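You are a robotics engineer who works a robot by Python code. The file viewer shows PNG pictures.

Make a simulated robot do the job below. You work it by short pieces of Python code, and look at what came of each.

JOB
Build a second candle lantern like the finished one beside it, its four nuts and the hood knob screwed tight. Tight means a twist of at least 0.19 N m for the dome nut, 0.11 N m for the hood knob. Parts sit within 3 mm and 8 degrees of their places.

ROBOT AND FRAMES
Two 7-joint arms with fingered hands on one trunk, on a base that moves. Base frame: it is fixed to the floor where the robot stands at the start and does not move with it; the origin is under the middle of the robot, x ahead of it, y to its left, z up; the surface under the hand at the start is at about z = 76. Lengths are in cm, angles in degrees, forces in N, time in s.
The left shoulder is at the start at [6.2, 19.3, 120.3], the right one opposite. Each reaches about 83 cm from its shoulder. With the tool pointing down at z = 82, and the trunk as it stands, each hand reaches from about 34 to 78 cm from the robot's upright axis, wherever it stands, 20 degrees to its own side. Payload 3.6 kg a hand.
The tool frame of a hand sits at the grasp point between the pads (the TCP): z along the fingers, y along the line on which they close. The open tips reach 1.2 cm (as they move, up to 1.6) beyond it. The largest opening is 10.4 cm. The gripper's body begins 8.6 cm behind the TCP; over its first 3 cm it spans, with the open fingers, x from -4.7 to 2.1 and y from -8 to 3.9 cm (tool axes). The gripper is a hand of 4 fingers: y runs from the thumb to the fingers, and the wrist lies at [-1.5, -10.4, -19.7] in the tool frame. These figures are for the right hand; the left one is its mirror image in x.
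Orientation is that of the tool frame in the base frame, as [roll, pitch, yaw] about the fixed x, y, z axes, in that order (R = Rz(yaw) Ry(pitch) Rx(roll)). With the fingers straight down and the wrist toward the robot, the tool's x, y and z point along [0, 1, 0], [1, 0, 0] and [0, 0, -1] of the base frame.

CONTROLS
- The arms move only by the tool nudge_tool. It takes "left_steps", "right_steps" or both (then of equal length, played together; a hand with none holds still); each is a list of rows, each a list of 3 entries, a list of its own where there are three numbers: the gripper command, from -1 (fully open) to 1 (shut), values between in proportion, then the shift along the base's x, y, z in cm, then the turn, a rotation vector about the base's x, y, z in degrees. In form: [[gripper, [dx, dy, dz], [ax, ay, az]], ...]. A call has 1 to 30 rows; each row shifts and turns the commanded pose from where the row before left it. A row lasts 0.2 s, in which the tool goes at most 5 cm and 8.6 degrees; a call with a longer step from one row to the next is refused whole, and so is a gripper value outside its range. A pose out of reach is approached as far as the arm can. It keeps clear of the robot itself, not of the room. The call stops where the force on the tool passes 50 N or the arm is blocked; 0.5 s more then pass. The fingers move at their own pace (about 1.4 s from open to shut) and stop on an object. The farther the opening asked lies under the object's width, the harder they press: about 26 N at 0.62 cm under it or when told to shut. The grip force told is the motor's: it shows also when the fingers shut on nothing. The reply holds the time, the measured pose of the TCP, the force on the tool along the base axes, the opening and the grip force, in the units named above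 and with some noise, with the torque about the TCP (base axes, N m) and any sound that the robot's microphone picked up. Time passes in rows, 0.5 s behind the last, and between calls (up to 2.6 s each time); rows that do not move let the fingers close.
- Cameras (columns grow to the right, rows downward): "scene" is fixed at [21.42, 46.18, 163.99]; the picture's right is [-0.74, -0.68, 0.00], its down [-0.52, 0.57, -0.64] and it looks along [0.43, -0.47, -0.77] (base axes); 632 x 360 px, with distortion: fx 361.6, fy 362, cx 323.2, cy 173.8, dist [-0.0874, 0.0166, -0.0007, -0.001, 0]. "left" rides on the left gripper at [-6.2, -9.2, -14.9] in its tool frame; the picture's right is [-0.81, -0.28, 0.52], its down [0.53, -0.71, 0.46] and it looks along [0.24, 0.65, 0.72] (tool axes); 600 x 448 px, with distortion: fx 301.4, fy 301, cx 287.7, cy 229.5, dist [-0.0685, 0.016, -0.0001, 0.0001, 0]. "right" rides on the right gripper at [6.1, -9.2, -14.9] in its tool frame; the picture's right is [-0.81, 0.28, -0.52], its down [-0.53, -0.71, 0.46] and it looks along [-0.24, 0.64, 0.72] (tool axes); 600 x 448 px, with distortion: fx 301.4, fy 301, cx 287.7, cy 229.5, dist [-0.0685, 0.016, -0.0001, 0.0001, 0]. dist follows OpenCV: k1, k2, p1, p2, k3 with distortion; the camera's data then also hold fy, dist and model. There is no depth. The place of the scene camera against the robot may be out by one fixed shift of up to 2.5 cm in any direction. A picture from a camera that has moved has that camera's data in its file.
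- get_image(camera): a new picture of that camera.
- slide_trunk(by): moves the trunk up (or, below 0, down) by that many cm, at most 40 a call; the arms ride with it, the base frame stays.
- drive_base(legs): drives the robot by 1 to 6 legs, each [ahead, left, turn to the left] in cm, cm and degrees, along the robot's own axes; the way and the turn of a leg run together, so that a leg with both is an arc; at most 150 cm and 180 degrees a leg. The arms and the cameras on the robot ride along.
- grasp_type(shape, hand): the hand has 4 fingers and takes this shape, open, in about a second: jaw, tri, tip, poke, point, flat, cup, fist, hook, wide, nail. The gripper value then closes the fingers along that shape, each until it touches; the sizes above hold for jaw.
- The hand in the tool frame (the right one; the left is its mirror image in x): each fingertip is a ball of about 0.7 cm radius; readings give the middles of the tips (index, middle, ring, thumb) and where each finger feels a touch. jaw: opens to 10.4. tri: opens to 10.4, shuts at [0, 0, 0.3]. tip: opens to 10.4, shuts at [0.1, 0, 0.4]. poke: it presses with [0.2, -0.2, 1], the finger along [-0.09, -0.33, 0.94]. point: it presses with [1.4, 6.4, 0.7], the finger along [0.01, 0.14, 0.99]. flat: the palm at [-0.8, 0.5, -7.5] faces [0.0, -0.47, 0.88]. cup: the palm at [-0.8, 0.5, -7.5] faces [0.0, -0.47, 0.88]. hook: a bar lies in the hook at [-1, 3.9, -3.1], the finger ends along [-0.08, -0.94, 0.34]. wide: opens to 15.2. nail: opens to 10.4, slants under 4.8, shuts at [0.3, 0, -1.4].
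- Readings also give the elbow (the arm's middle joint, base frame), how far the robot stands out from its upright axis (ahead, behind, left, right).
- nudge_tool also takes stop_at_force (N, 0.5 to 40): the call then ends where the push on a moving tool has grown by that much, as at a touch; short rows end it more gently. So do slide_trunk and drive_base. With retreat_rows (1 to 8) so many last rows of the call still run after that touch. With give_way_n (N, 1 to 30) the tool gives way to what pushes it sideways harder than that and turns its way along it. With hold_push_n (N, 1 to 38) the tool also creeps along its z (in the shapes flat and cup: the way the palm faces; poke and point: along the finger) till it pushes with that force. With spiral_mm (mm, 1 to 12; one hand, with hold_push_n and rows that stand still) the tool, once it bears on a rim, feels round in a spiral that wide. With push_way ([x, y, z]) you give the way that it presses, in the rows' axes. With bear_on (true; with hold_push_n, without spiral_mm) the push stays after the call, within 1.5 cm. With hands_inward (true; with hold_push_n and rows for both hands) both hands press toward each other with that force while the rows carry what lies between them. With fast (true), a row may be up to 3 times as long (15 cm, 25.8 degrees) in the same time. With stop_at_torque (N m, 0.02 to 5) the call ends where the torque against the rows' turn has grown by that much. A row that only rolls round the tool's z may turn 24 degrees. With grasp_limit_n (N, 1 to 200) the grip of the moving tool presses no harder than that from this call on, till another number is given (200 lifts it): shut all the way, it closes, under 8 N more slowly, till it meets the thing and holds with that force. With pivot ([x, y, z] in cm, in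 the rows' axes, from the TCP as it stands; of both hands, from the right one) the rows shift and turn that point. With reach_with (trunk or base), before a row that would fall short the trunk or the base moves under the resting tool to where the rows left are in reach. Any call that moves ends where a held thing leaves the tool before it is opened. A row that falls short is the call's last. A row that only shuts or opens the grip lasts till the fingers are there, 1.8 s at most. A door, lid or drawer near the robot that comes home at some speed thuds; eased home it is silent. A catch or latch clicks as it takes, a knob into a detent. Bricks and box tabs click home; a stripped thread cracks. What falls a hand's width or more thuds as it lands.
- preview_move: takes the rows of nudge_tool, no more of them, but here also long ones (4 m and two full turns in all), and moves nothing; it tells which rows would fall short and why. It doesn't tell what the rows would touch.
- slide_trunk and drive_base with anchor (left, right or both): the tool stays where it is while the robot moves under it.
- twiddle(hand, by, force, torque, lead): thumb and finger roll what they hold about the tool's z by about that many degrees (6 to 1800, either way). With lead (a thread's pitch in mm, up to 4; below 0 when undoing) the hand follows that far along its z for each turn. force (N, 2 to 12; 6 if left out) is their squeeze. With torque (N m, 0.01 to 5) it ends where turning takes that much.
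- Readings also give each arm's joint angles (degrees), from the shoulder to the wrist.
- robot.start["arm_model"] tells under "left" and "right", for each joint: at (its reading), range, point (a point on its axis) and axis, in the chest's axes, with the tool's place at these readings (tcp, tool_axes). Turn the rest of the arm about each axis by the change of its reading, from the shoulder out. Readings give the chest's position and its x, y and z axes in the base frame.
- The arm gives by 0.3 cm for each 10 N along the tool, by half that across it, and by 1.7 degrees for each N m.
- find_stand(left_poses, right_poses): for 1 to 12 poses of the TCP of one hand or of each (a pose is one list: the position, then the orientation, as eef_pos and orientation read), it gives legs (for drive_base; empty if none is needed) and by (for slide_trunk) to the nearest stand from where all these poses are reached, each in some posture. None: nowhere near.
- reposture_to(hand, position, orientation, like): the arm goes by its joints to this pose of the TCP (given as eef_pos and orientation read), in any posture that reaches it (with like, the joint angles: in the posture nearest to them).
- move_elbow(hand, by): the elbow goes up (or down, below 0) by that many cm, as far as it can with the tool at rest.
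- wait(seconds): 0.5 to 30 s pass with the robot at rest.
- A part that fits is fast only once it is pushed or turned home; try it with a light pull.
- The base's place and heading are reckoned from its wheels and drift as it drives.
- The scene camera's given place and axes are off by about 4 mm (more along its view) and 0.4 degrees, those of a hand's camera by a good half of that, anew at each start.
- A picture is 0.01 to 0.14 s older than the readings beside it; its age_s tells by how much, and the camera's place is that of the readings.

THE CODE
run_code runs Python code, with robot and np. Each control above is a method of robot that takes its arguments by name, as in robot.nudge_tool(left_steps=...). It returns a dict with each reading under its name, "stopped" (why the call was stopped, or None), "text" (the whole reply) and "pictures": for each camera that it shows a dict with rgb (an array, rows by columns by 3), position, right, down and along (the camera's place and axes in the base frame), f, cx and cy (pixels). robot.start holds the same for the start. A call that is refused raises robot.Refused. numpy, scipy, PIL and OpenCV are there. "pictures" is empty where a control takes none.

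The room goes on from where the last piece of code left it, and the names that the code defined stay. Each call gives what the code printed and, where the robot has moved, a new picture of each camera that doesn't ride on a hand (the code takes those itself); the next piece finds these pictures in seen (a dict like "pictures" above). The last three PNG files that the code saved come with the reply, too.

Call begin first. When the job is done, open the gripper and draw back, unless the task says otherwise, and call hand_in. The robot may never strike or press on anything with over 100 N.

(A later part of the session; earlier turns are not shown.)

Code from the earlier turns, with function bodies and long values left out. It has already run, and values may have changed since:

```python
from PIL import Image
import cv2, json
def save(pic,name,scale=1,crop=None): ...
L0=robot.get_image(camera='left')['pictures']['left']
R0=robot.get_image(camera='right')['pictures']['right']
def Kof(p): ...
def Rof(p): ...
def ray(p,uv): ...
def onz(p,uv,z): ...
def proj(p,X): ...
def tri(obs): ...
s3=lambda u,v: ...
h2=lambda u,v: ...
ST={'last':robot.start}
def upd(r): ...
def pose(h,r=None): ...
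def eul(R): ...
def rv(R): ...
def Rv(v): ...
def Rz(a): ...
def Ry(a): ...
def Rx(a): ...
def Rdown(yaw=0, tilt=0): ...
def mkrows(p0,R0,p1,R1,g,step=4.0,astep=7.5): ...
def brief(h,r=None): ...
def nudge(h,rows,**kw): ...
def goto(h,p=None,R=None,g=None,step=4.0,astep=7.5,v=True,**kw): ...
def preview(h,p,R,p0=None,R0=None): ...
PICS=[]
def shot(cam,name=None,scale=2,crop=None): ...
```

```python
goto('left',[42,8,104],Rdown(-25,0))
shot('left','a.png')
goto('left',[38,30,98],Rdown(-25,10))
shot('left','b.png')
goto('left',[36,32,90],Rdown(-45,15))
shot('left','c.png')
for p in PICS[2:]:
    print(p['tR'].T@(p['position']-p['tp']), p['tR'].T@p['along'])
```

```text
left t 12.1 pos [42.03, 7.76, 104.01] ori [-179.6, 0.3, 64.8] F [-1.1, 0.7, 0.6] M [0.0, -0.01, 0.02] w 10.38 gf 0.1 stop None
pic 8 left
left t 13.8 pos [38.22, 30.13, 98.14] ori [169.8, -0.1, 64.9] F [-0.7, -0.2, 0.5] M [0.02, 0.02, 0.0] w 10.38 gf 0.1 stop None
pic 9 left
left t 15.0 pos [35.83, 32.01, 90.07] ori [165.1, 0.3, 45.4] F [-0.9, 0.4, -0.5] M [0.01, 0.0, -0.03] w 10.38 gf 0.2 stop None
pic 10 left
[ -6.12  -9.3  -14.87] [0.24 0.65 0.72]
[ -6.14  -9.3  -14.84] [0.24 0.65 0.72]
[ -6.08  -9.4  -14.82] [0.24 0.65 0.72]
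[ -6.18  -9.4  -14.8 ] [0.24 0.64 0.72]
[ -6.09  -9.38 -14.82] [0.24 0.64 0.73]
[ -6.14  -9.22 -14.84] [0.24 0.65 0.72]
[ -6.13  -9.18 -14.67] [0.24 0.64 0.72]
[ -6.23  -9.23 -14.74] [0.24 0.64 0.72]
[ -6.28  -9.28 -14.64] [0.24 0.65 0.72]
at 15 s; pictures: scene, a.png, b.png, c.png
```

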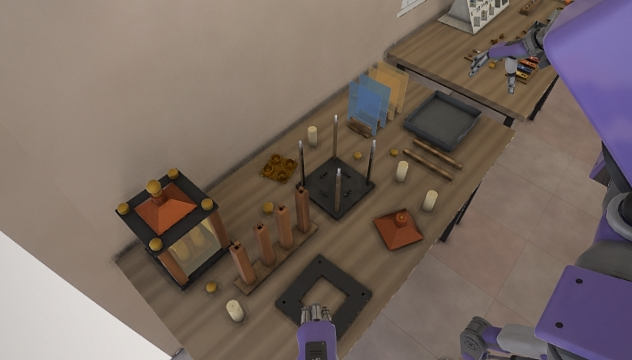

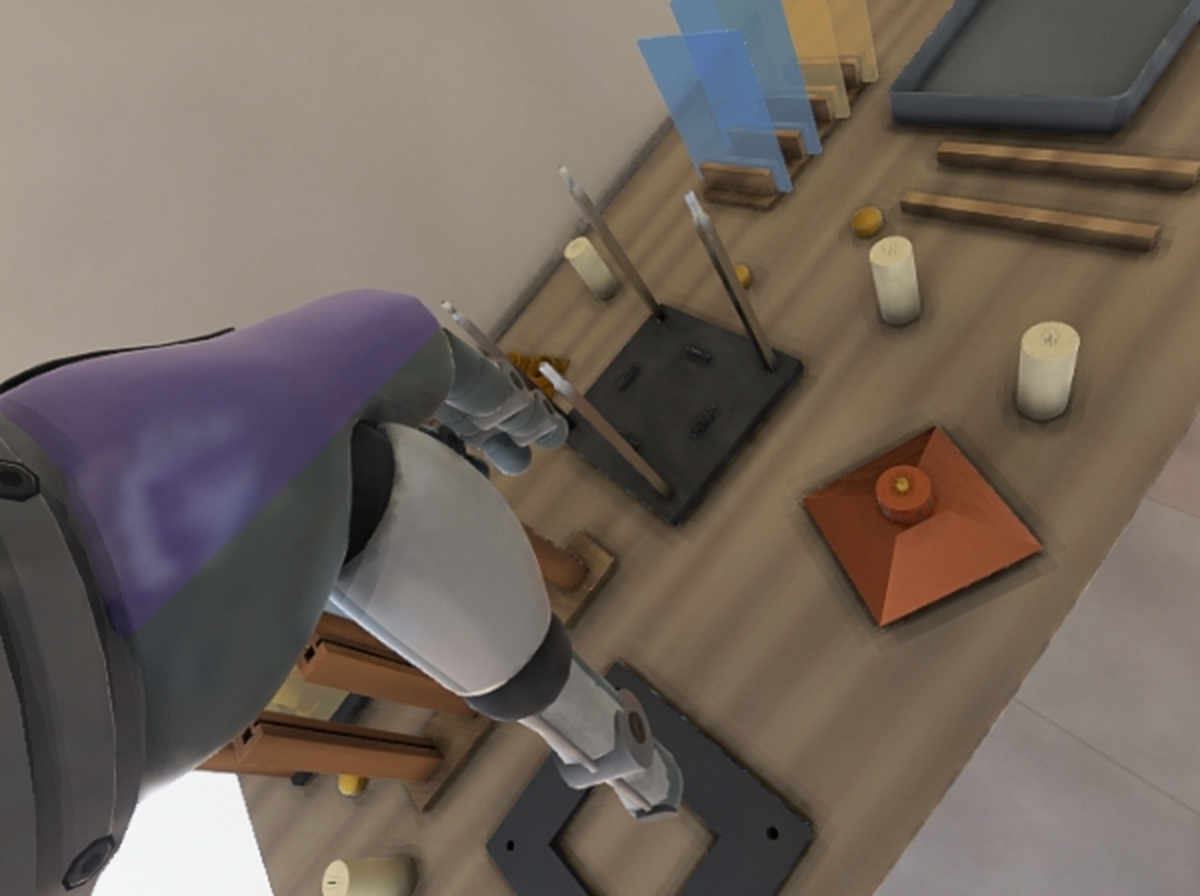

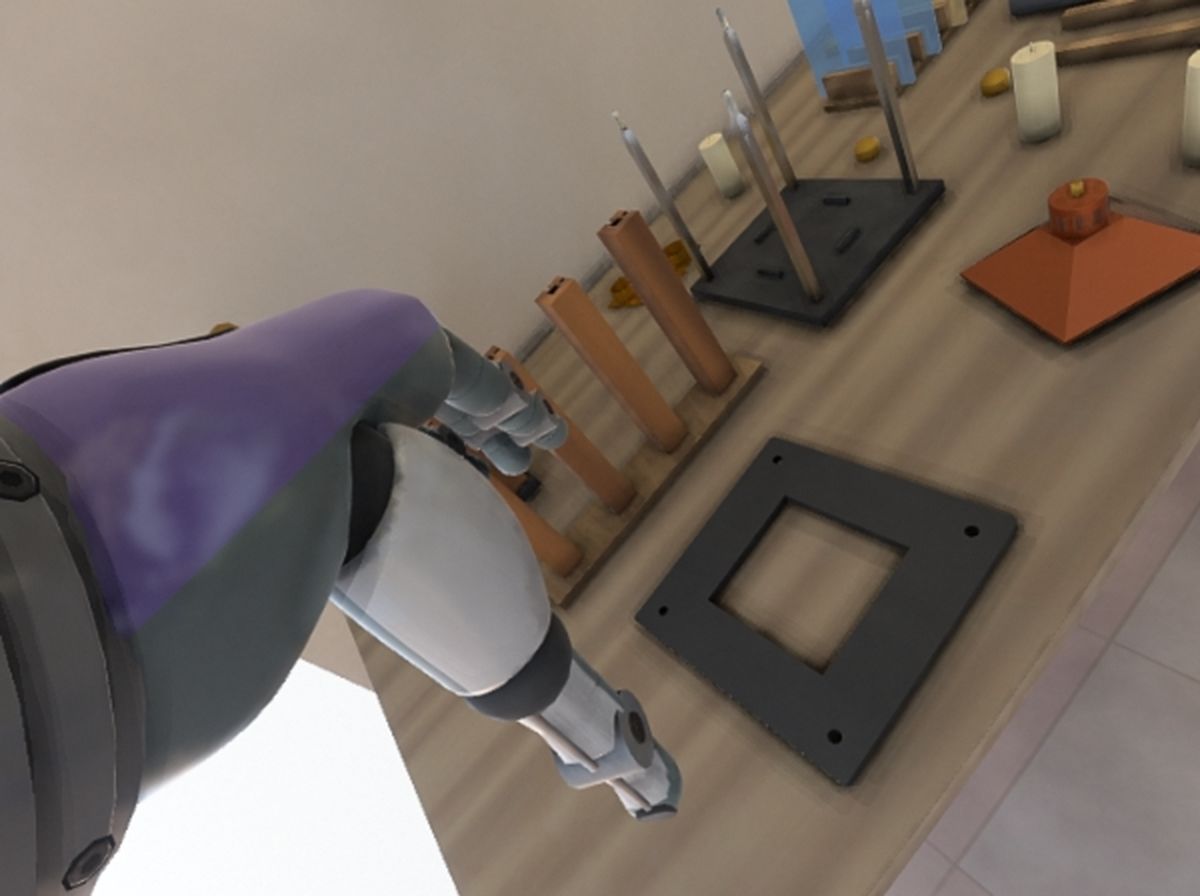

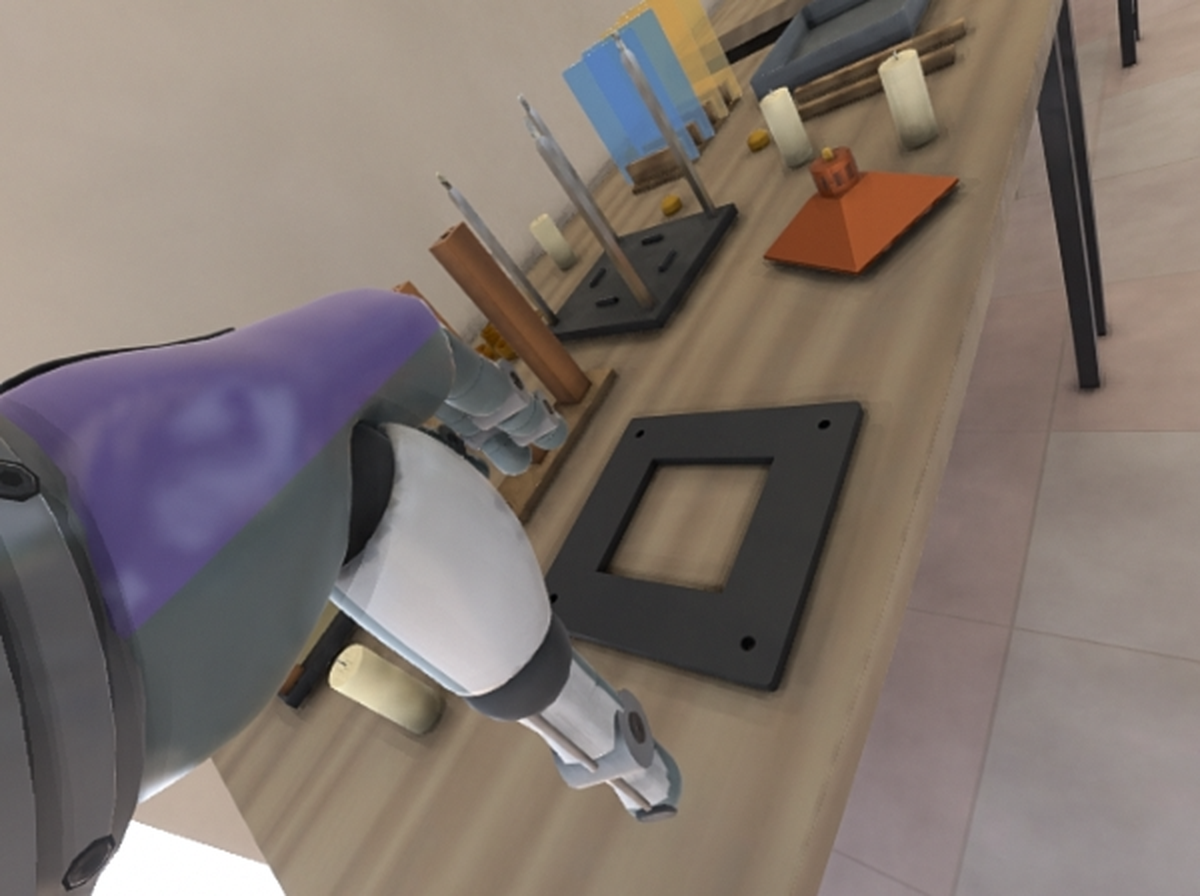

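```python
for i in range(4):
    r=upd(robot.wait(seconds=0.5)); p=robot.get_image(camera='left')['pictures']['left']
    print(r['left_eef_pos'],r['left_orientation'],r['left_joint angles'],np.round(p['position'],3).tolist(),np.round(p['along'],4).tolist())
goto('left',[38,34,104],Rdown(0,0),v=False)
goto('right',[48,-22,106],Rdown(0,-5))
shot('right','a.png')
goto('right',[66,-22,108],Rdown(0,-15))
shot('right','b.png')
goto('right',[68,-50,108],Rdown(10,-10))
shot('right','c.png')
```

```text
[35.8, 32.01, 90.08] [165.2, 0.3, 45.3] [85.5, 102.4, -94.8, 121.5, 140.7, -19.3, -76.7] [22.44, 36.61, 102.0] [0.7455, -0.3954, -0.5366]
[35.8, 32.01, 90.08] [165.2, 0.3, 45.3] [85.5, 102.4, -94.8, 121.5, 140.7, -19.3, -76.6] [22.44, 36.61, 102.0] [0.7455, -0.3953, -0.5367]
[35.8, 32.02, 90.08] [165.2, 0.3, 45.3] [85.5, 102.4, -94.8, 121.5, 140.7, -19.3, -76.6] [22.44, 36.62, 102.0] [0.7455, -0.3952, -0.5367]
[35.8, 32.02, 90.08] [165.2, 0.3, 45.3] [85.5, 102.4, -94.8, 121.5, 140.7, -19.3, -76.6] [22.44, 36.62, 102.0] [0.7455, -0.3952, -0.5367]
right t 20.8 pos [47.99, -21.91, 105.91] ori [-174.9, 0.2, 89.9] F [-0.2, -0.2, 0.0] M [-0.03, 0.0, 0.02] w 10.37 gf 0.1 stop None
pic 11 right
right t 22.3 pos [66.19, -22.08, 108.11] ori [-164.8, -0.2, 90.1] F [0.2, 0.3, 0.0] M [-0.05, 0.02, -0.01] w 10.37 gf 0.1 stop None
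pic 12 right
right t 23.7 pos [67.14, -40.59, 107.91] ori [-168.4, -0.1, 96.5] F [0.4, -0.3, -0.5] M [-0.03, 0.07, -0.03] w 10.37 gf 0.1 stop None
  ERR 9.45 3.8
pic 13 right
at 24 s; pictures: scene, a.png, b.png, c.png
```

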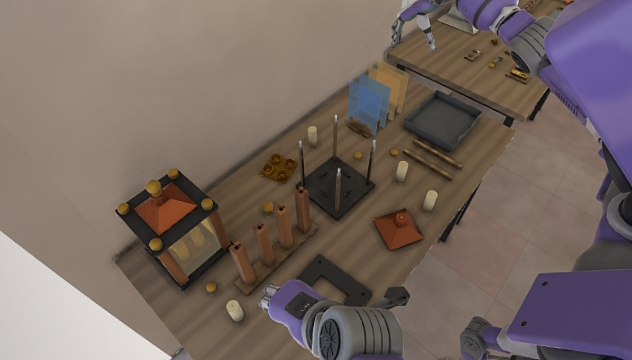

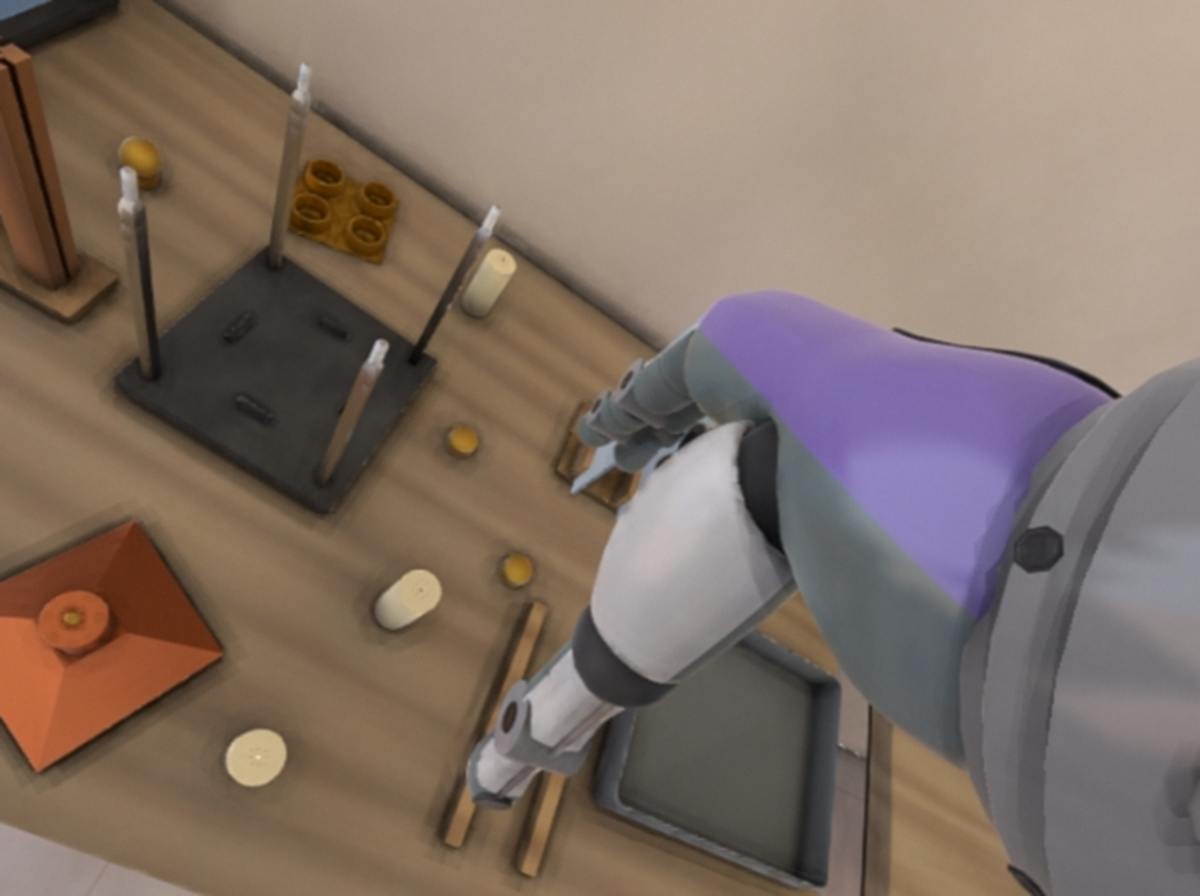

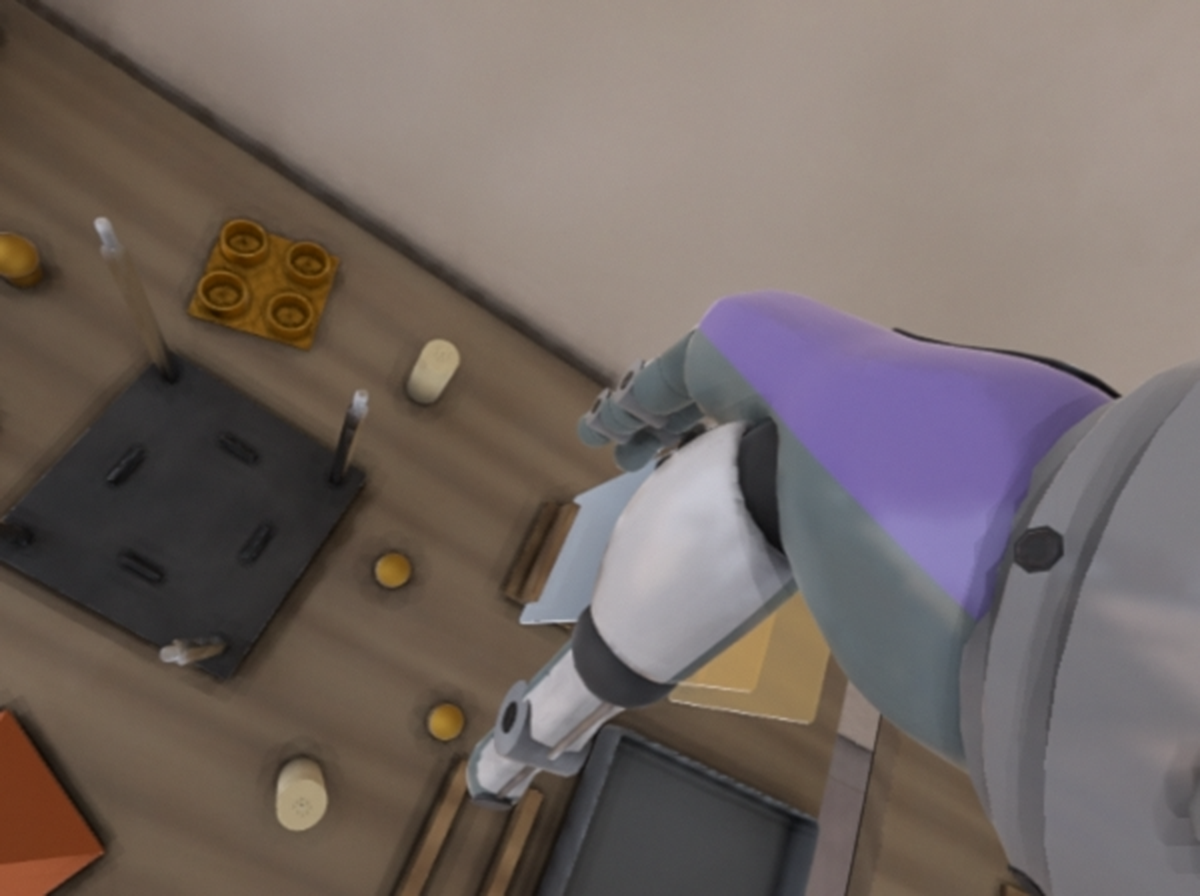

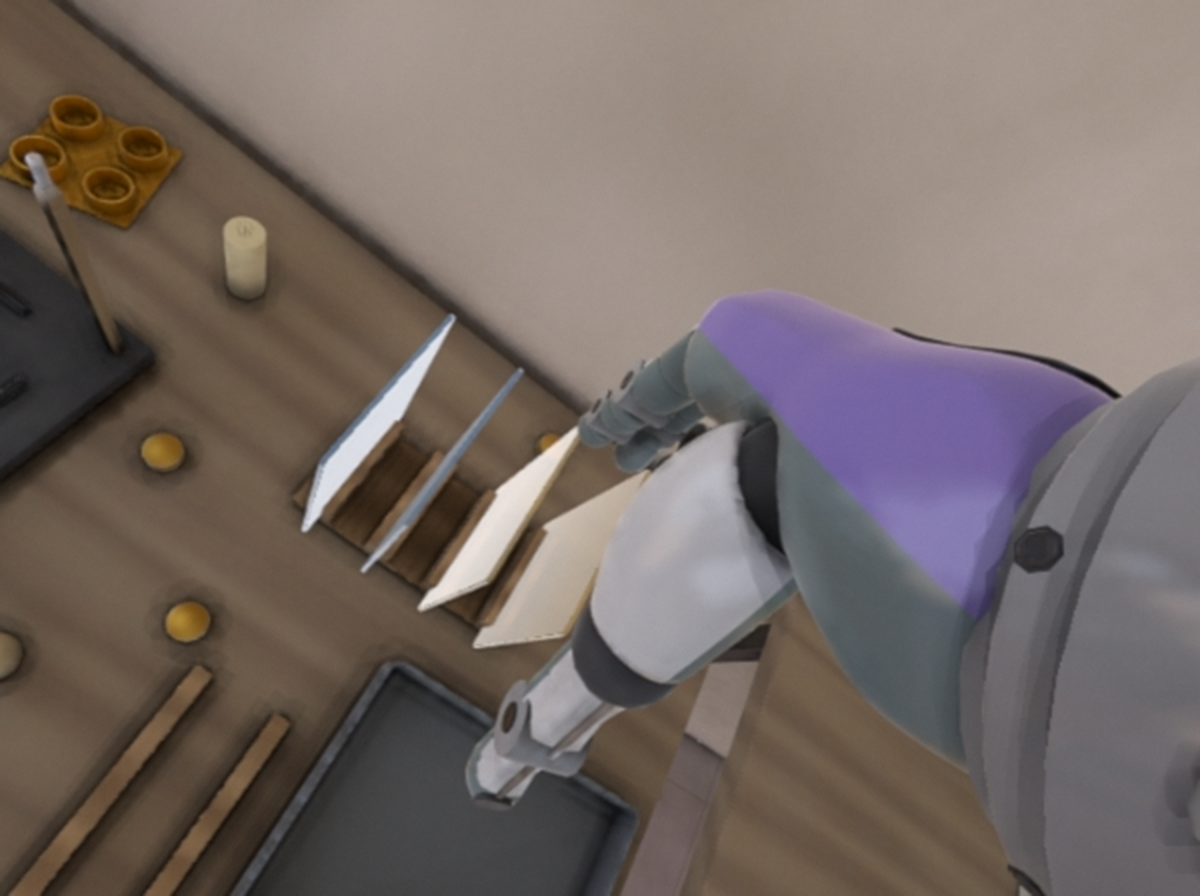

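```python
r=nudge('right',[[-1,[0,0,0],[0,0,0]]]*2); brief('right')
def shot(cam,name=None,scale=2,crop=None,wait=True):
    if wait: upd(robot.wait(seconds=0.5))
    r=robot.get_image(camera=cam); p=r['pictures'][cam]
    p['cam']=cam; p['id']=len(PICS)
    if cam!='scene':
        p['tp'],p['tR']=pose(cam); p['tips']=ST['last'].get(cam+'_fingertips')
    p['other']={h:pose(h) for h in ('left','right')}
    PICS.append(p)
    if name: save(p,name,scale,crop)
    print('pic',p['id'],cam)
    return p
def darkblob(p,uv,r=7):
    g=p['rgb'].astype(float).mean(2)
    u,v=uv
    for it in range(3):
        u0,v0=int(round(u)),int(round(v))
        if u0-r<0 or v0-r<0 or u0+r>=g.shape[1] or v0+r>=g.shape[0]: return None
        w=g[v0-r:v0+r+1,u0-r:u0+r+1]
        yy,xx=np.mgrid[-r:r+1,-r:r+1]
        m=(xx**2+yy**2<=r*r)
        bg=np.median(w[m]); mn=w[m].min()
        if bg-mn<12: return None
        a=np.clip((bg-w)/(bg-mn)-0.25,0,0.5)*m
        u=u0+(a*xx).sum()/a.sum(); v=v0+(a*yy).sum()/a.sum()
    return np.array([u,v])
obs0={'HFR':{0:(846,463),7:(672,737),9:(777,459),10:(639,434)},'HFL':{0:(693,563),2:(1174,792),7:(526,818),8:(510,845),9:(663,610)},
'HNL':{0:(788,730),9:(834,737),10:(748,644)},'HNR':{0:(981,619),8:(772,833),9:(971,531),10:(824,425)}}
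H={}
for k,o in obs0.items():
    oo=[(PICS[i],darkblob(PICS[i],h2(*uv),5)) for i,uv in o.items()]
    X,e=tri(oo);H[k]=X;print(k,X,e)
print(robot.find_stand(right_poses=[[88,-43,77,180,0,90]]))
print(robot.find_stand(left_poses=[[82,0,77,180,0,90]]))
```

```text
right t 24.2 pos [67.19, -40.57, 107.95] ori [-168.5, 0.1, 96.7] F [-0.3, 0.6, -0.6] M [0.0, 0.02, -0.02] w 10.37 gf 0.0 stop None
HFR [51.99 15.45 77.1 ] [0.07 0.08 0.08 0.06]
Traceback (most recent call last):
  File "code9", line 33, in <module>
    X,e=tri(oo);H[k]=X;print(k,X,e)
        ~~~^^^^
  File "code2", line 21, in tri
    o,d=ray(p,uv);M=np.eye(3)-np.outer(d,d);A+=M;b+=M@o;rs.append((o,M))
        ~~~^^^^^^
  File "code2", line 9, in ray
    x=cv2.undistortPoints(np.array([[uv]],float),Kof(p),np.array(p['dist'],float))[0,0]
      ~~~~~~~~~~~~~~~~~~~^^^^^^^^^^^^^^^^^^^^^^^^^^^^^^^^^^^^^^^^^^^^^^^^^^^^^^^^^
cv2.error: OpenCV(4.12.0) /io/opencv/modules/calib3d/src/undistort.dispatch.cpp:538: error: (-215:Assertion failed) npoints >= 0 && src.isContinuous() && (depth == CV_32F || depth == CV_64F) in function 'undistortPoints'
at 24 s; pictures: scene
```

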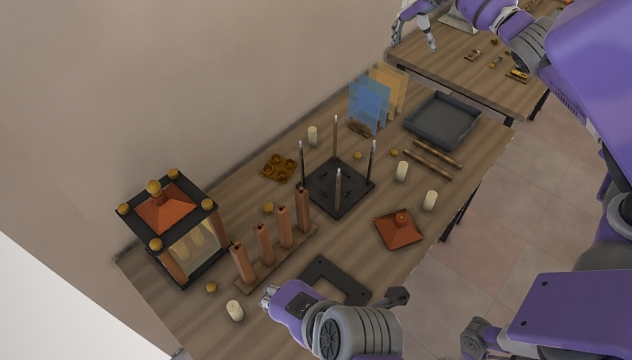

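```python
for k,o in obs0.items():
    oo=[(PICS[i],darkblob(PICS[i],h2(*uv),5)) for i,uv in o.items()]
    oo=[x for x in oo if x[1] is not None]
    X,e=tri(oo);H[k]=X;print(k,X,e)
def fs(h,ps):
    return robot.find_stand(**{h+'_poses':[list(map(float,p))+list(map(float,eul(R))) for p,R in ps]})['text']
print(fs('right',[([88,-43,77],Rdown(0,0))]))
print(fs('left',[([82,0,77],Rdown(0,0))]))
print(fs('right',[([82,0,77],Rdown(0,0))]))
print(fs('right',[([82,-14,80],Rdown(0,0))]))
for y in (-90,-45,0,45,90,135,180):
    print(y,'L',fs('left',[([60,18,92],Rdown(y,0)),([60,18,110],Rdown(y,0))]),'| R',fs('right',[([70,-13,92],Rdown(y,0)),([70,-13,112],Rdown(y,0))]))
```

```text
HFR [51.99 15.45 77.1 ] [0.07 0.08 0.08 0.06]
HFL [51.27 29.03 77.18] [0.02 0.1  0.16 0.17]
HNL [37.64 28.21 76.89] [0.08 0.07 0.01]
HNR [38.46 14.61 76.96] [0.05 0.15 0.11 0.07]
legs: [[30.0, -7.5, 0.0]]
by: -10.0
legs: [[15.0, -7.5, 0.0]]
by: -20.0
legs: [[15.0, 7.5, 0.0]]
by: -20.0
legs: [[22.5, 0.0, 0.0]]
by: 0.0
-90 L legs: [[15.0, 0.0, 0.0]]
by: 0.0 | R legs: [[22.5, 0.0, 0.0]]
by: 0.0
-45 L legs: [[7.5, 0.0, 0.0]]
by: 0.0 | R legs: [[15.0, 0.0, 0.0]]
by: 0.0
0 L legs: []
by: 0.0 | R legs: [[7.5, 0.0, 0.0]]
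by: 0.0
45 L legs: []
by: 0.0 | R legs: [[15.0, 0.0, 0.0]]
by: 0.0
90 L legs: [[7.5, 0.0, 0.0]]
by: 0.0 | R legs: [[22.5, 0.0, 0.0]]
by: 0.0
135 L legs: [[15.0, 0.0, 0.0]]
by: 0.0 | R legs: [[30.0, 0.0, 0.0]]
by: 0.0
180 L legs: [[22.5, 0.0, 0.0]]
by: 0.0 | R legs: [[30.0, 0.0, 0.0]]
by: 0.0
at 24 s; pictures: scene
```

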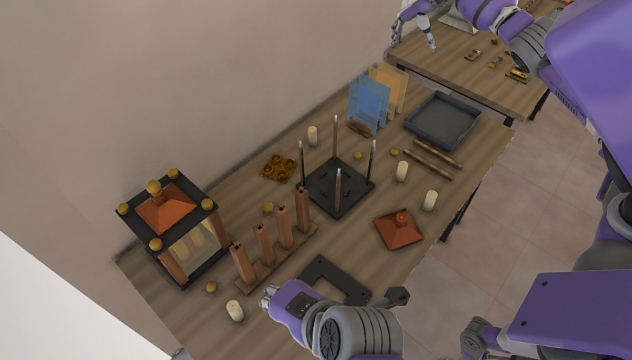

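```python
CAM={}
for h,p in (('left',PICS[-1]),('right',None)):
    pass
def camtool(h):
    p=shot(h)
    return p['tR'].T@(p['position']-p['tp']), Rof(p)@p['tR']   # pos in tool, rows: cam axes in tool
CAM={h:camtool(h) for h in ('left','right')}
print(CAM)
def viewpose(h,target,R,uv,dist):
    c,A=CAM[h]
    d=np.array([(uv[0]-287.7)/301.4,(uv[1]-229.5)/301,1.]);d/=np.linalg.norm(d)
    return np.array(target,float)-R@(c+A.T@d*dist)
FC=np.mean(list(H.values()),0)
cand=[]
for yaw,tilt,roll in [(0,0,0),(0,-25,0),(35,0,0),(60,-10,0),(85,-10,0),(30,-20,15),(-30,-15,0),(-60,-10,0),(-30,15,0),(0,10,-20),(0,-10,20)]:
    R=Rz(yaw)@Rx(roll)@Rdown(0,tilt)
    p=viewpose('left',FC,R,(430,250),39)
    print((yaw,tilt,roll),p,preview('left',p,R).split('\n')[0][:150]); cand.append((p,R))
print()
candR=[]
for yaw,tilt,roll in [(0,0,0),(20,-10,0),(45,0,0),(70,-10,0),(95,-10,0),(60,15,0),(30,-20,15),(-20,0,20),(45,10,-20),(120,0,0)]:
    R=Rz(yaw)@Rx(roll)@Rdown(0,tilt)
    p=viewpose('right',FC,R,(150,230),42)
    print((yaw,tilt,roll),p,preview('right',p,R).split('\n')[0][:150]); candR.append((p,R))
```

```text
pic 14 left
pic 15 right
{'left': (array([ -6.07,  -9.25, -14.76]), array([[-0.81, -0.28,  0.52],
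       [ 0.53, -0.71,  0.46],
       [ 0.24,  0.64,  0.73]])), 'right': (array([  6.08,  -9.24, -14.9 ]), array([[-0.81,  0.28, -0.52],
       [-0.53, -0.71,  0.45],
       [-0.24,  0.64,  0.73]]))}
(0, 0, 0) [37.7  31.62 97.47] every row is in reach
(0, -25, 0) [47.01 31.62 98.57] every row is in reach
(35, 0, 0) [33.38 25.75 97.47] left hand would fall short: row 1 (row 1: joint 4 at its end (1 is at the shoulder); short by 9.0 cm and 28.0 degrees; the last pose is in reach with 
(60, -10, 0) [34.62 23.71 98.4 ] left hand would fall short: row 1 (row 1: joint 4 at its end (1 is at the shoulder); short by 9.1 cm and 45.0 degrees; the last pose is in reach with 
(85, -10, 0) [34.78 19.21 98.4 ] left hand would fall short: row 1 (row 1: joint 4 at its end (1 is at the shoulder); short by 13.2 cm and 70.0 degrees; another posture of the arm rea
(30, -20, 15) [ 43.16  25.31 100.47] every row is in reach
(-30, -15, 0) [48.35 31.11 98.62] every row is in reach
(-60, -10, 0) [51.58 29.74 98.4 ] every row is in reach
(-30, 15, 0) [39.19 36.4  94.92] every row is in reach
(0, 10, -20) [34.26 37.49 91.43] every row is in reach
(0, -10, 20) [ 41.36  23.72 100.46] every row is in reach

(0, 0, 0) [34.34 10.95 98.89] every row is in reach
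(20, -10, 0) [ 42.41   9.37 100.38] every row is in reach
(45, 0, 0) [45.11  6.71 98.89] every row is in reach
(70, -10, 0) [ 52.82  11.95 100.38] every row is in reach
(95, -10, 0) [ 56.25  16.25 100.38] every row is in reach
(60, 15, 0) [46.36  2.7  95.43] every row is in reach
(30, -20, 15) [51.15  6.12 97.53] every row is in reach
(-20, 0, 20) [28.92  8.79 93.85] every row is in reach
(45, 10, -20) [37.31  9.37 99.27] every row is in reach
(120, 0, 0) [59.51 18.17 98.89] right hand would fall short: row 1 (row 1: the arm is stretched; short by 12.6 cm and 24.0 degrees; no clear posture reaches the last pose from here;
at 25 s; pictures: scene
```

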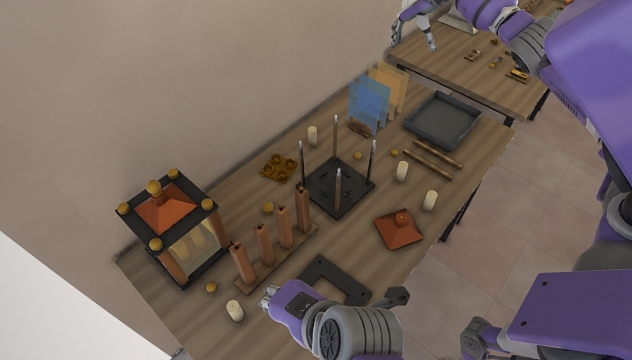

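```python
calL=[]
for i in [0,5,1,6,7,8,9,10]:
    p,R=cand[i]; p=p+[0,0,2.5 if p[0]>42 else 0]
    goto('left',p,R,v=False); calL.append(shot('left'))
def montage(ims,name,cols=3):
    w=max(i.shape[1] for i in ims);h=max(i.shape[0] for i in ims)
    rows=(len(ims)+cols-1)//cols
    M=np.zeros((rows*h,cols*w,3),np.uint8)
    for k,i in enumerate(ims):
        M[(k//cols)*h:(k//cols)*h+i.shape[0],(k%cols)*w:(k%cols)*w+i.shape[1]]=i
    Image.fromarray(M).save(name)
def holes(pl):
    out=[];ims=[]
    for p in pl:
        im=p['rgb'].copy()
        for k,X in H.items():
            uv=proj(p,X)[0]; b=darkblob(p,uv,6)
            if b is not None and np.linalg.norm(b-uv)<4:
                b=darkblob(p,b,6); out.append((p['id'],k,b)); cv2.circle(im,tuple(np.round(b).astype(int).tolist()),8,(255,0,0),1)
        ims.append(cv2.resize(im,(450,336),interpolation=cv2.INTER_AREA))
    return out,ims
oL,ims=holes(calL); montage(ims,'a.png'); print(len(oL))
```

```text
pic 16 left
pic 17 left
pic 18 left
pic 19 left
pic 20 left
pic 21 left
pic 22 left
left t 39.8 pos [37.6, 31.22, 95.54] ori [179.2, 1.7, 92.0] F [0.1, -0.4, 0.4] M [0.01, 0.03, 0.01] w 10.38 gf 0.1 stop None
  ERR 9.72 24.1
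pic 23 left
32
at 40 s; pictures: scene, a.png
```

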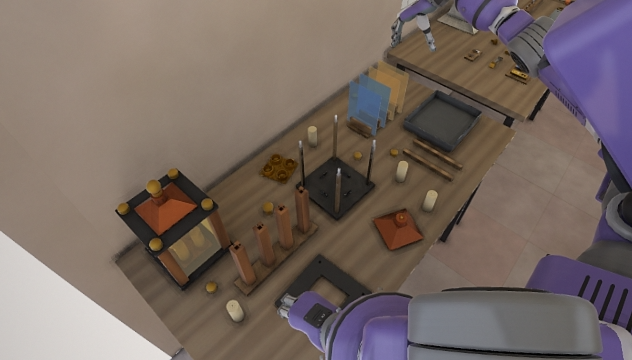

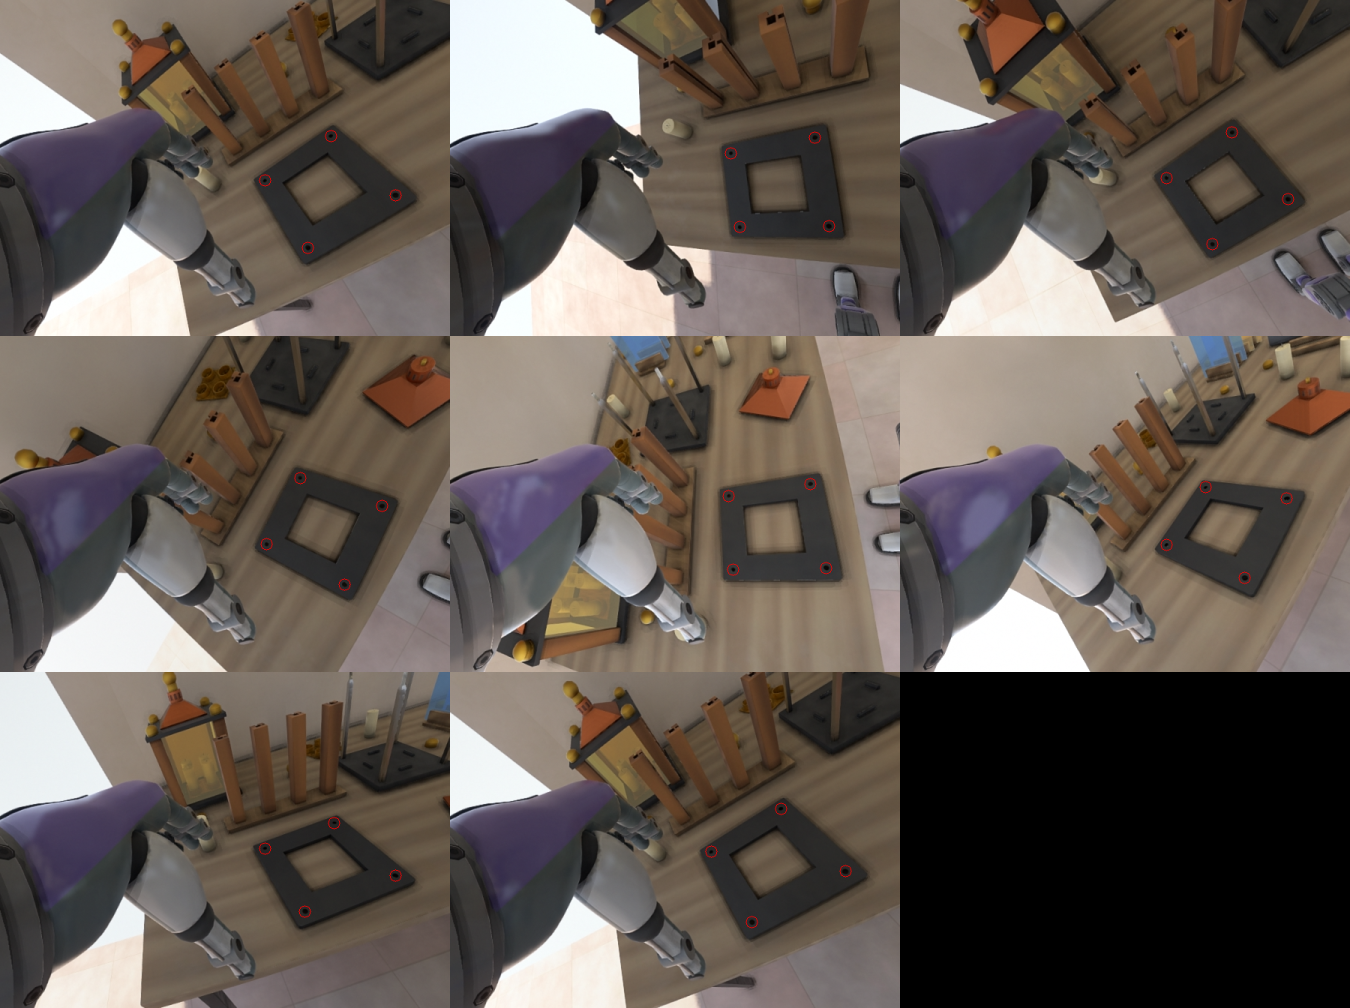

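```python
print(ST['last']['left_joint angles'],ST['last']['left_elbow'])
goto('left',[42,48,104],Rdown(-10,0))
print(ST['last']['left_joint angles'],ST['last']['left_elbow'])
goto('right',[45,-10,108],Rdown(10,0))
calR=[]
for i in [1,0,8,2,5,6,3,4]:
    p,R=candR[i]; p=p.copy(); p[2]=max(p[2],103 if p[0]>42 else 99)
    goto('right',p,R,v=False); calR.append(shot('right'))
oR,ims=holes(calR); montage(ims,'a.png'); print(len(oR))
```

```text
[1.6, 146.5, -24.7, 141.6, 164.3, 28.7, -23.8] [18.89, 37.44, 142.38]
left t 41.9 pos [41.92, 47.88, 103.93] ori [-179.9, 0.0, 79.9] F [-0.1, -0.4, 0.5] M [0.02, 0.03, 0.03] w 10.38 gf 0.1 stop None
[35.0, 121.6, -34.7, 105.1, 136.2, -28.2, -28.1] [5.92, 46.81, 135.61]
right t 44.8 pos [45.15, -10.16, 108.29] ori [179.9, 0.2, 99.9] F [-0.1, 1.1, -0.4] M [-0.03, -0.04, 0.0] w 10.37 gf 0.0 stop None
pic 24 right
pic 25 right
pic 26 right
pic 27 right
pic 28 right
pic 29 right
pic 30 right
pic 31 right
32
at 60 s; pictures: scene, a.png
```

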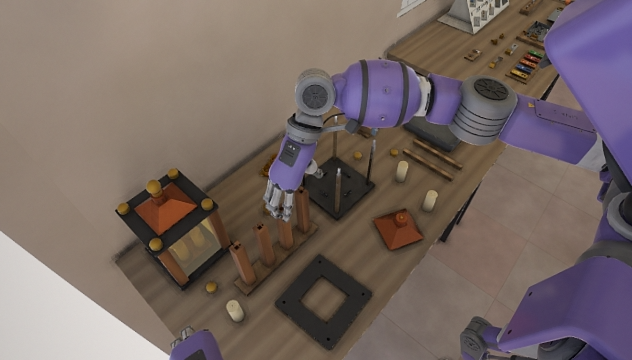

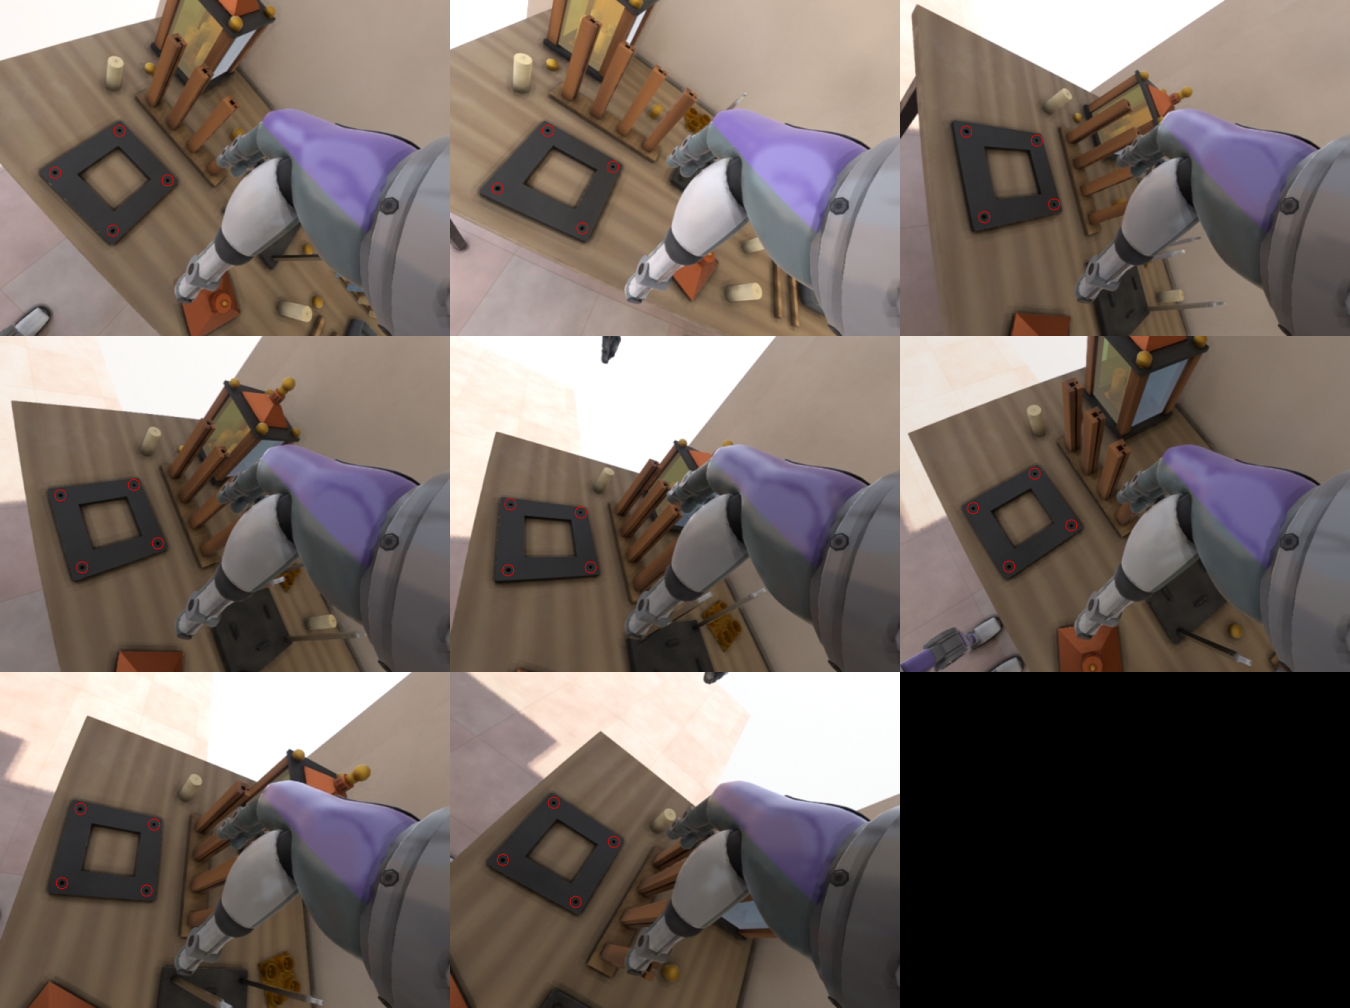

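```python
from scipy.optimize import least_squares
def corr(p,x):
    q=dict(p); A=Rof(p)
    q['position']=np.array(p['position'])+A.T@x[:3]
    A2=Rv(x[3:6])@A
    q['right'],q['down'],q['along']=A2
    return q
keys=list(H)
def solve(obs,prior=True):
    def f(x):
        res=[]
        for i,k,uv in obs:
            p=PICS[i]; c=x[:6] if p['cam']=='left' else x[6:12]
            j=keys.index(k)
            res+=list(proj(corr(p,c),x[12+3*j:15+3*j])[0]-uv)
        res+=list(x[:12]/0.25*0.2)
        return np.array(res)
    x0=np.r_[np.zeros(12),np.concatenate([H[k] for k in keys])]
    s=least_squares(f,x0,loss='soft_l1',f_scale=0.3)
    r=s.fun[:-12]
    C=np.linalg.inv(s.jac.T@s.jac)*np.mean(r**2)
    print('rms px',np.sqrt(np.mean(r**2)),'before',np.sqrt(np.mean(f(x0)[:-12]**2)))
    with np.printoptions(precision=3):
        print('L',s.x[:6],np.sqrt(np.diag(C))[:6]);print('R',s.x[6:12],np.sqrt(np.diag(C))[6:12]);print(s.x[12:].reshape(-1,3))
    return s
s=solve(oL);s=solve(oR);s=solve(oL+oR)
print(s.fun[:-12].reshape(-1,8))
P=s.x[12:].reshape(-1,3)
print([np.linalg.norm(P[i]-P[(i+1)%4]) for i in range(4)])
```

```text
rms px 0.5386853411635671 before 0.9062651710660282
L [-0.179  0.411  0.017 -0.39  -0.285  0.151] [0.403 0.463 0.604 0.648 0.428 0.633]
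R [-0. -0. -0. -0. -0. -0.] [0.673 0.673 0.673 0.673 0.673 0.673]
[[52.157 15.31  76.849]
 [51.381 29.042 76.804]
 [37.666 28.262 76.593]
 [38.412 14.493 76.697]]
rms px 0.4898186224849623 before 1.0944559621823964
L [0. 0. 0. 0. 0. 0.] [0.612 0.612 0.612 0.612 0.612 0.612]
R [-0.111  0.068 -0.38   0.641 -0.342 -0.905] [0.374 0.26  0.666 0.371 0.448 0.582]
[[52.14  15.173 76.46 ]
 [51.436 28.886 76.532]
 [37.718 28.225 76.5  ]
 [38.393 14.496 76.422]]
rms px 0.5465784121601917 before 1.0047761973305132
L [-0.128  0.471  0.195 -0.535 -0.377 -0.01 ] [0.32  0.364 0.491 0.516 0.378 0.463]
R [ 0.007 -0.044 -0.484  0.568 -0.287 -0.68 ] [0.337 0.291 0.565 0.365 0.405 0.466]
[[52.132 15.236 76.731]
 [51.39  28.95  76.727]
 [37.696 28.252 76.592]
 [38.403 14.509 76.625]]
[[-0.6  -0.55 -0.34 -0.58 -0.58 -1.25 -0.89 -0.94]
 [ 0.76 -0.33  0.67  0.12  0.69  0.02  0.98 -0.13]
 [-0.5   0.3  -0.63  0.13 -0.78  0.41 -0.7   0.31]
 [ 0.2  -0.91  0.16 -0.8   0.19 -0.82  0.06 -0.68]
 [ 0.12 -0.35 -0.23 -0.31  0.44 -0.12  0.24 -0.24]
 [-0.63  0.32 -0.41  0.23 -0.54  0.05 -0.54  0.33]
 [ 0.02  0.31  0.18  0.24 -0.04  0.04 -0.06  0.14]
 [ 0.77  0.77  0.59  0.63  0.76  0.99  0.97  0.99]
 [-0.85  0.12 -0.99 -0.11 -1.17 -0.03 -1.19  0.13]
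 [-0.25 -0.06 -0.3  -0.07 -0.28  0.22 -0.41  0.  ]
 [ 0.83 -0.67  0.58 -0.64  0.39 -0.44  0.61 -0.44]
 [ 0.52  0.31  0.35  0.32  0.51  0.58  0.68  0.55]
 [-0.11 -1.58 -0.19 -1.36 -0.03 -0.79 -0.01 -1.23]
 [ 0.59  0.28  0.51  0.07  0.56  0.09  0.5   0.38]
 [-0.41 -0.06 -0.46  0.05 -0.11  0.22 -0.41 -0.09]
 [ 0.07 -0.02  0.03  0.1   0.14  0.31 -0.16  0.17]]
[np.float64(13.734318962974704), np.float64(13.71212286109103), np.float64(13.761818449685691), np.float64(13.74835089959696)]
at 60 s; pictures: none, as the robot has not moved
```

```python
cal=s.x.copy()
def resid(p):
    o,_=holes([p]); c=cal[:6] if p['cam']=='left' else cal[6:12]
    return np.mean([proj(corr(p,c),P[keys.index(k)])[0]-uv for i,k,uv in o],0)
for i in range(3):
    p=shot('right'); print(resid(p),p['position'],ST['last']['chest position'],ST['last']['robot x, y, heading'])
p0,R0_=pose('right')
for d in ([0,-3,0],[3,0,0],[0,0,3],[-3,0,0]):
    goto('right',p0+d,R0_,v=False);goto('right',p0,R0_,v=False)
    p=shot('right'); print(d,resid(p),p['position'],ST['last']['chest position'],ST['last']['robot x, y, heading'])
goto('left',[35,55,110],v=False)
p=shot('right'); print(resid(p),p['position'],ST['last']['chest position'],ST['last']['robot x, y, heading'])
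```

```text
pic 32 right
[0.14 0.32] [ 50.6    9.22 119.33] [4.34, -0.02, 121.34] [0.3, -0.05, -0.4]
pic 33 right
[0.13 0.4 ] [ 50.6    9.22 119.33] [4.34, -0.02, 121.34] [0.3, -0.05, -0.4]
pic 34 right
[0.14 0.36] [ 50.6    9.22 119.32] [4.34, -0.02, 121.34] [0.3, -0.05, -0.4]
pic 35 right
[0, -3, 0] [-0.32  0.22] [ 50.69   9.17 119.18] [4.33, -0.02, 121.34] [0.3, -0.05, -0.4]
right t 64.0 pos [57.02, 16.22, 102.85] ori [-169.9, 0.0, -175.1] F [0.5, -0.2, -0.6] M [-0.01, 0.01, 0.01] w 10.37 gf 0.1 stop None
  ERR 2.16 0.1
pic 36 right
[3, 0, 0] [-0.1   0.36] [ 50.49   9.12 119.43] [4.39, 0.02, 121.26] [0.3, -0.05, -0.4]
pic 37 right
[0, 0, 3] [ 0.56 -0.17] [ 50.51   9.03 119.26] [4.46, 0.11, 121.02] [0.3, -0.05, -0.4]
pic 38 right
[-3, 0, 0] [0.7  0.05] [ 50.54   9.16 119.29] [4.46, 0.11, 121.02] [0.3, -0.05, -0.4]
pic 39 right
[0.44 0.37] [ 50.7    9.23 119.28] [4.32, 0.04, 121.21] [0.3, -0.05, -0.4]
at 71 s; pictures: scene
```

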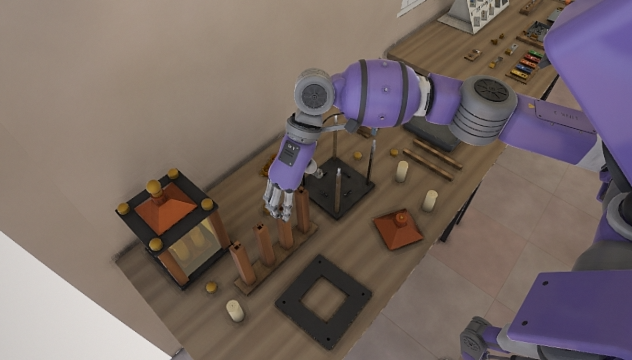

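```python
def fproj(pos,A,p,X):
    Xc=(np.atleast_2d(X)-pos)@A.T
    x=Xc[:,0]/Xc[:,2];y=Xc[:,1]/Xc[:,2];r2=x*x+y*y
    k1,k2,p1,p2,k3=p['dist']
    f=1+k1*r2+k2*r2*r2
    xd=x*f+2*p1*x*y+p2*(r2+2*x*x);yd=y*f+p1*(r2+2*y*y)+2*p2*x*y
    return np.c_[p['f']*xd+p['cx'],p['fy']*yd+p['cy']]
def BA(obs,X0,calfix=None,sp=0.12,st=0.045,sr=0.07,extra=None,v=True):
    ks=list(X0); ids=sorted(set(o[0] for o in obs))
    As={i:Rof(PICS[i]) for i in ids}
    byid={i:[o for o in obs if o[0]==i] for i in ids}
    nk=len(ks)
    def cams(x):
        out={}
        for n,i in enumerate(ids):
            p=PICS[i]; cc=(x[:12] if calfix is None else calfix); c=cc[:6] if p['cam']=='left' else cc[6:12]
            A=As[i]; pos=np.array(p['position'])+A.T@c[:3]; A=Rv(c[3:])@A
            e=x[12+3*nk+6*n:12+3*nk+6*n+6]; W=p['tp']+p['tR']@np.array([1.5 if p['cam']=='left' else -1.5,-10.4,-19.7])
            Q=Rv(e[3:]*sr); out[i]=(W+Q@(pos-W)+e[:3]*st,A@Q.T)
        return out
    def f(x):
        res=[];C=cams(x); XX=x[12:12+3*nk].reshape(-1,3)
        for i in ids:
            oo=byid[i]
            uv=fproj(*C[i],PICS[i],XX[[ks.index(o[1]) for o in oo]])
            res.append(((uv-np.array([o[2] for o in oo]))/np.array([[o[3] if len(o)>3 else sp] for o in oo])).ravel())
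        res.append(x[:12]/0.18); res.append(x[12+3*nk:])
        if extra: res.append(np.ravel(extra(dict(zip(ks,XX)))))
        return np.concatenate(res)
    x0=np.r_[np.zeros(12),np.concatenate([X0[k] for k in ks]),np.zeros(6*len(ids))]
    s=least_squares(f,x0,loss='soft_l1',f_scale=2.0)
    sd=np.sqrt(np.diag(np.linalg.inv(s.jac.T@s.jac)))
    n=2*len(obs)
    X=dict(zip(ks,s.x[12:12+3*nk].reshape(-1,3)))
    if v:
      with np.printoptions(precision=3):
        print('chi pix',np.sqrt(np.mean(s.fun[:n]**2)),'chi pose',np.sqrt(np.mean(s.x[12+3*nk:]**2)))
        if calfix is None: print('L',s.x[:6],sd[:6]);print('R',s.x[6:12],sd[6:12])
        for j,k in enumerate(ks): print(k,X[k],'+-',sd[12+3*j:15+3*j])
        oo=[o for i in ids for o in byid[i]]; rr=s.fun[:n].reshape(-1,2)
        for o,r in zip(oo,rr):
            if np.linalg.norm(r)>3.5: print('  outlier',o[0],o[1],r)
    return s.x[:12],X,cams(s.x)
o3,_=holes([PICS[i] for i in (0,7,9,10,35,37,39)])
obsH=oL+oR+[o for o in o3 if not (o[0]==7 and o[1] in('HNL','HNR'))]
ex=lambda X:[(X[a][2]-X['HFR'][2])/0.02 for a in ('HFL','HNL','HNR')]
cal,XH,_=BA(obsH,H,extra=ex)
P=np.array([XH[k] for k in keys]);print([np.linalg.norm(P[i]-P[(i+1)%4]) for i in range(4)])
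```

```text
chi pix 0.5621247822371167 chi pose 0.679341842636787
L [ 0.127  0.045  0.436  0.133 -0.182  0.103] [0.064 0.056 0.091 0.07  0.072 0.082]
R [ 0.069  0.046 -0.022  0.321  0.042 -0.418] [0.073 0.065 0.097 0.081 0.076 0.085]
HFR [52.092 15.333 76.737] +- [0.036 0.038 0.064]
HFL [51.269 28.907 76.757] +- [0.035 0.038 0.065]
HNL [37.699 28.106 76.732] +- [0.036 0.037 0.064]
HNR [38.509 14.517 76.731] +- [0.036 0.038 0.063]
[np.float64(13.598984443119635), np.float64(13.593413871079767), np.float64(13.61273393547946), np.float64(13.607432149511347)]
at 71 s; pictures: none, as the robot has not moved
```

```python
RAW={}
def fixpic(p):
    if p['cam']=='scene' or p.get('fixed'): return p
    RAW[p['id']]=dict(p)
    q=corr(p,cal[:6] if p['cam']=='left' else cal[6:12]); p.update(q); p['fixed']=True; return p
for p in PICS: fixpic(p)
_shot=shot
def shot(*a,**k): return fixpic(_shot(*a,**k))
CAL0=np.zeros(12)
goto('right',[48,-20,108],Rdown(20,0),v=False)
goto('right',[45,-35,108],Rdown(0,0))
print(preview('left',[34,50,102],Rdown(-100,10)))
goto('left',[34,50,102],Rdown(-100,10))
p=shot('left','a.png')
print(ST['last']['left_joint angles'],ST['last']['left_elbow'])
```

```text
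right t 74.6 pos [45.24, -34.83, 108.11] ori [179.9, -0.2, 90.1] F [0.3, 0.1, -0.8] M [-0.02, 0.02, 0.02] w 10.38 gf 0.0 stop None
every row is in reach
left fingertips at the last pose, as now bent (base frame): [[32.4, 44.1, 102.5], [34.0, 43.7, 102.5], [35.7, 43.4, 102.9], [35.0, 55.4, 100.6]]
left t 77.5 pos [34.17, 49.72, 101.84] ori [169.8, -0.1, -9.9] F [-1.0, 0.2, 0.1] M [-0.02, 0.01, -0.02] w 10.38 gf 0.0 stop None
pic 40 left
[72.3, 82.4, -40.7, 64.0, 126.4, -114.9, -109.1] [12.04, 49.88, 117.69]
at 78 s; pictures: scene, a.png
```

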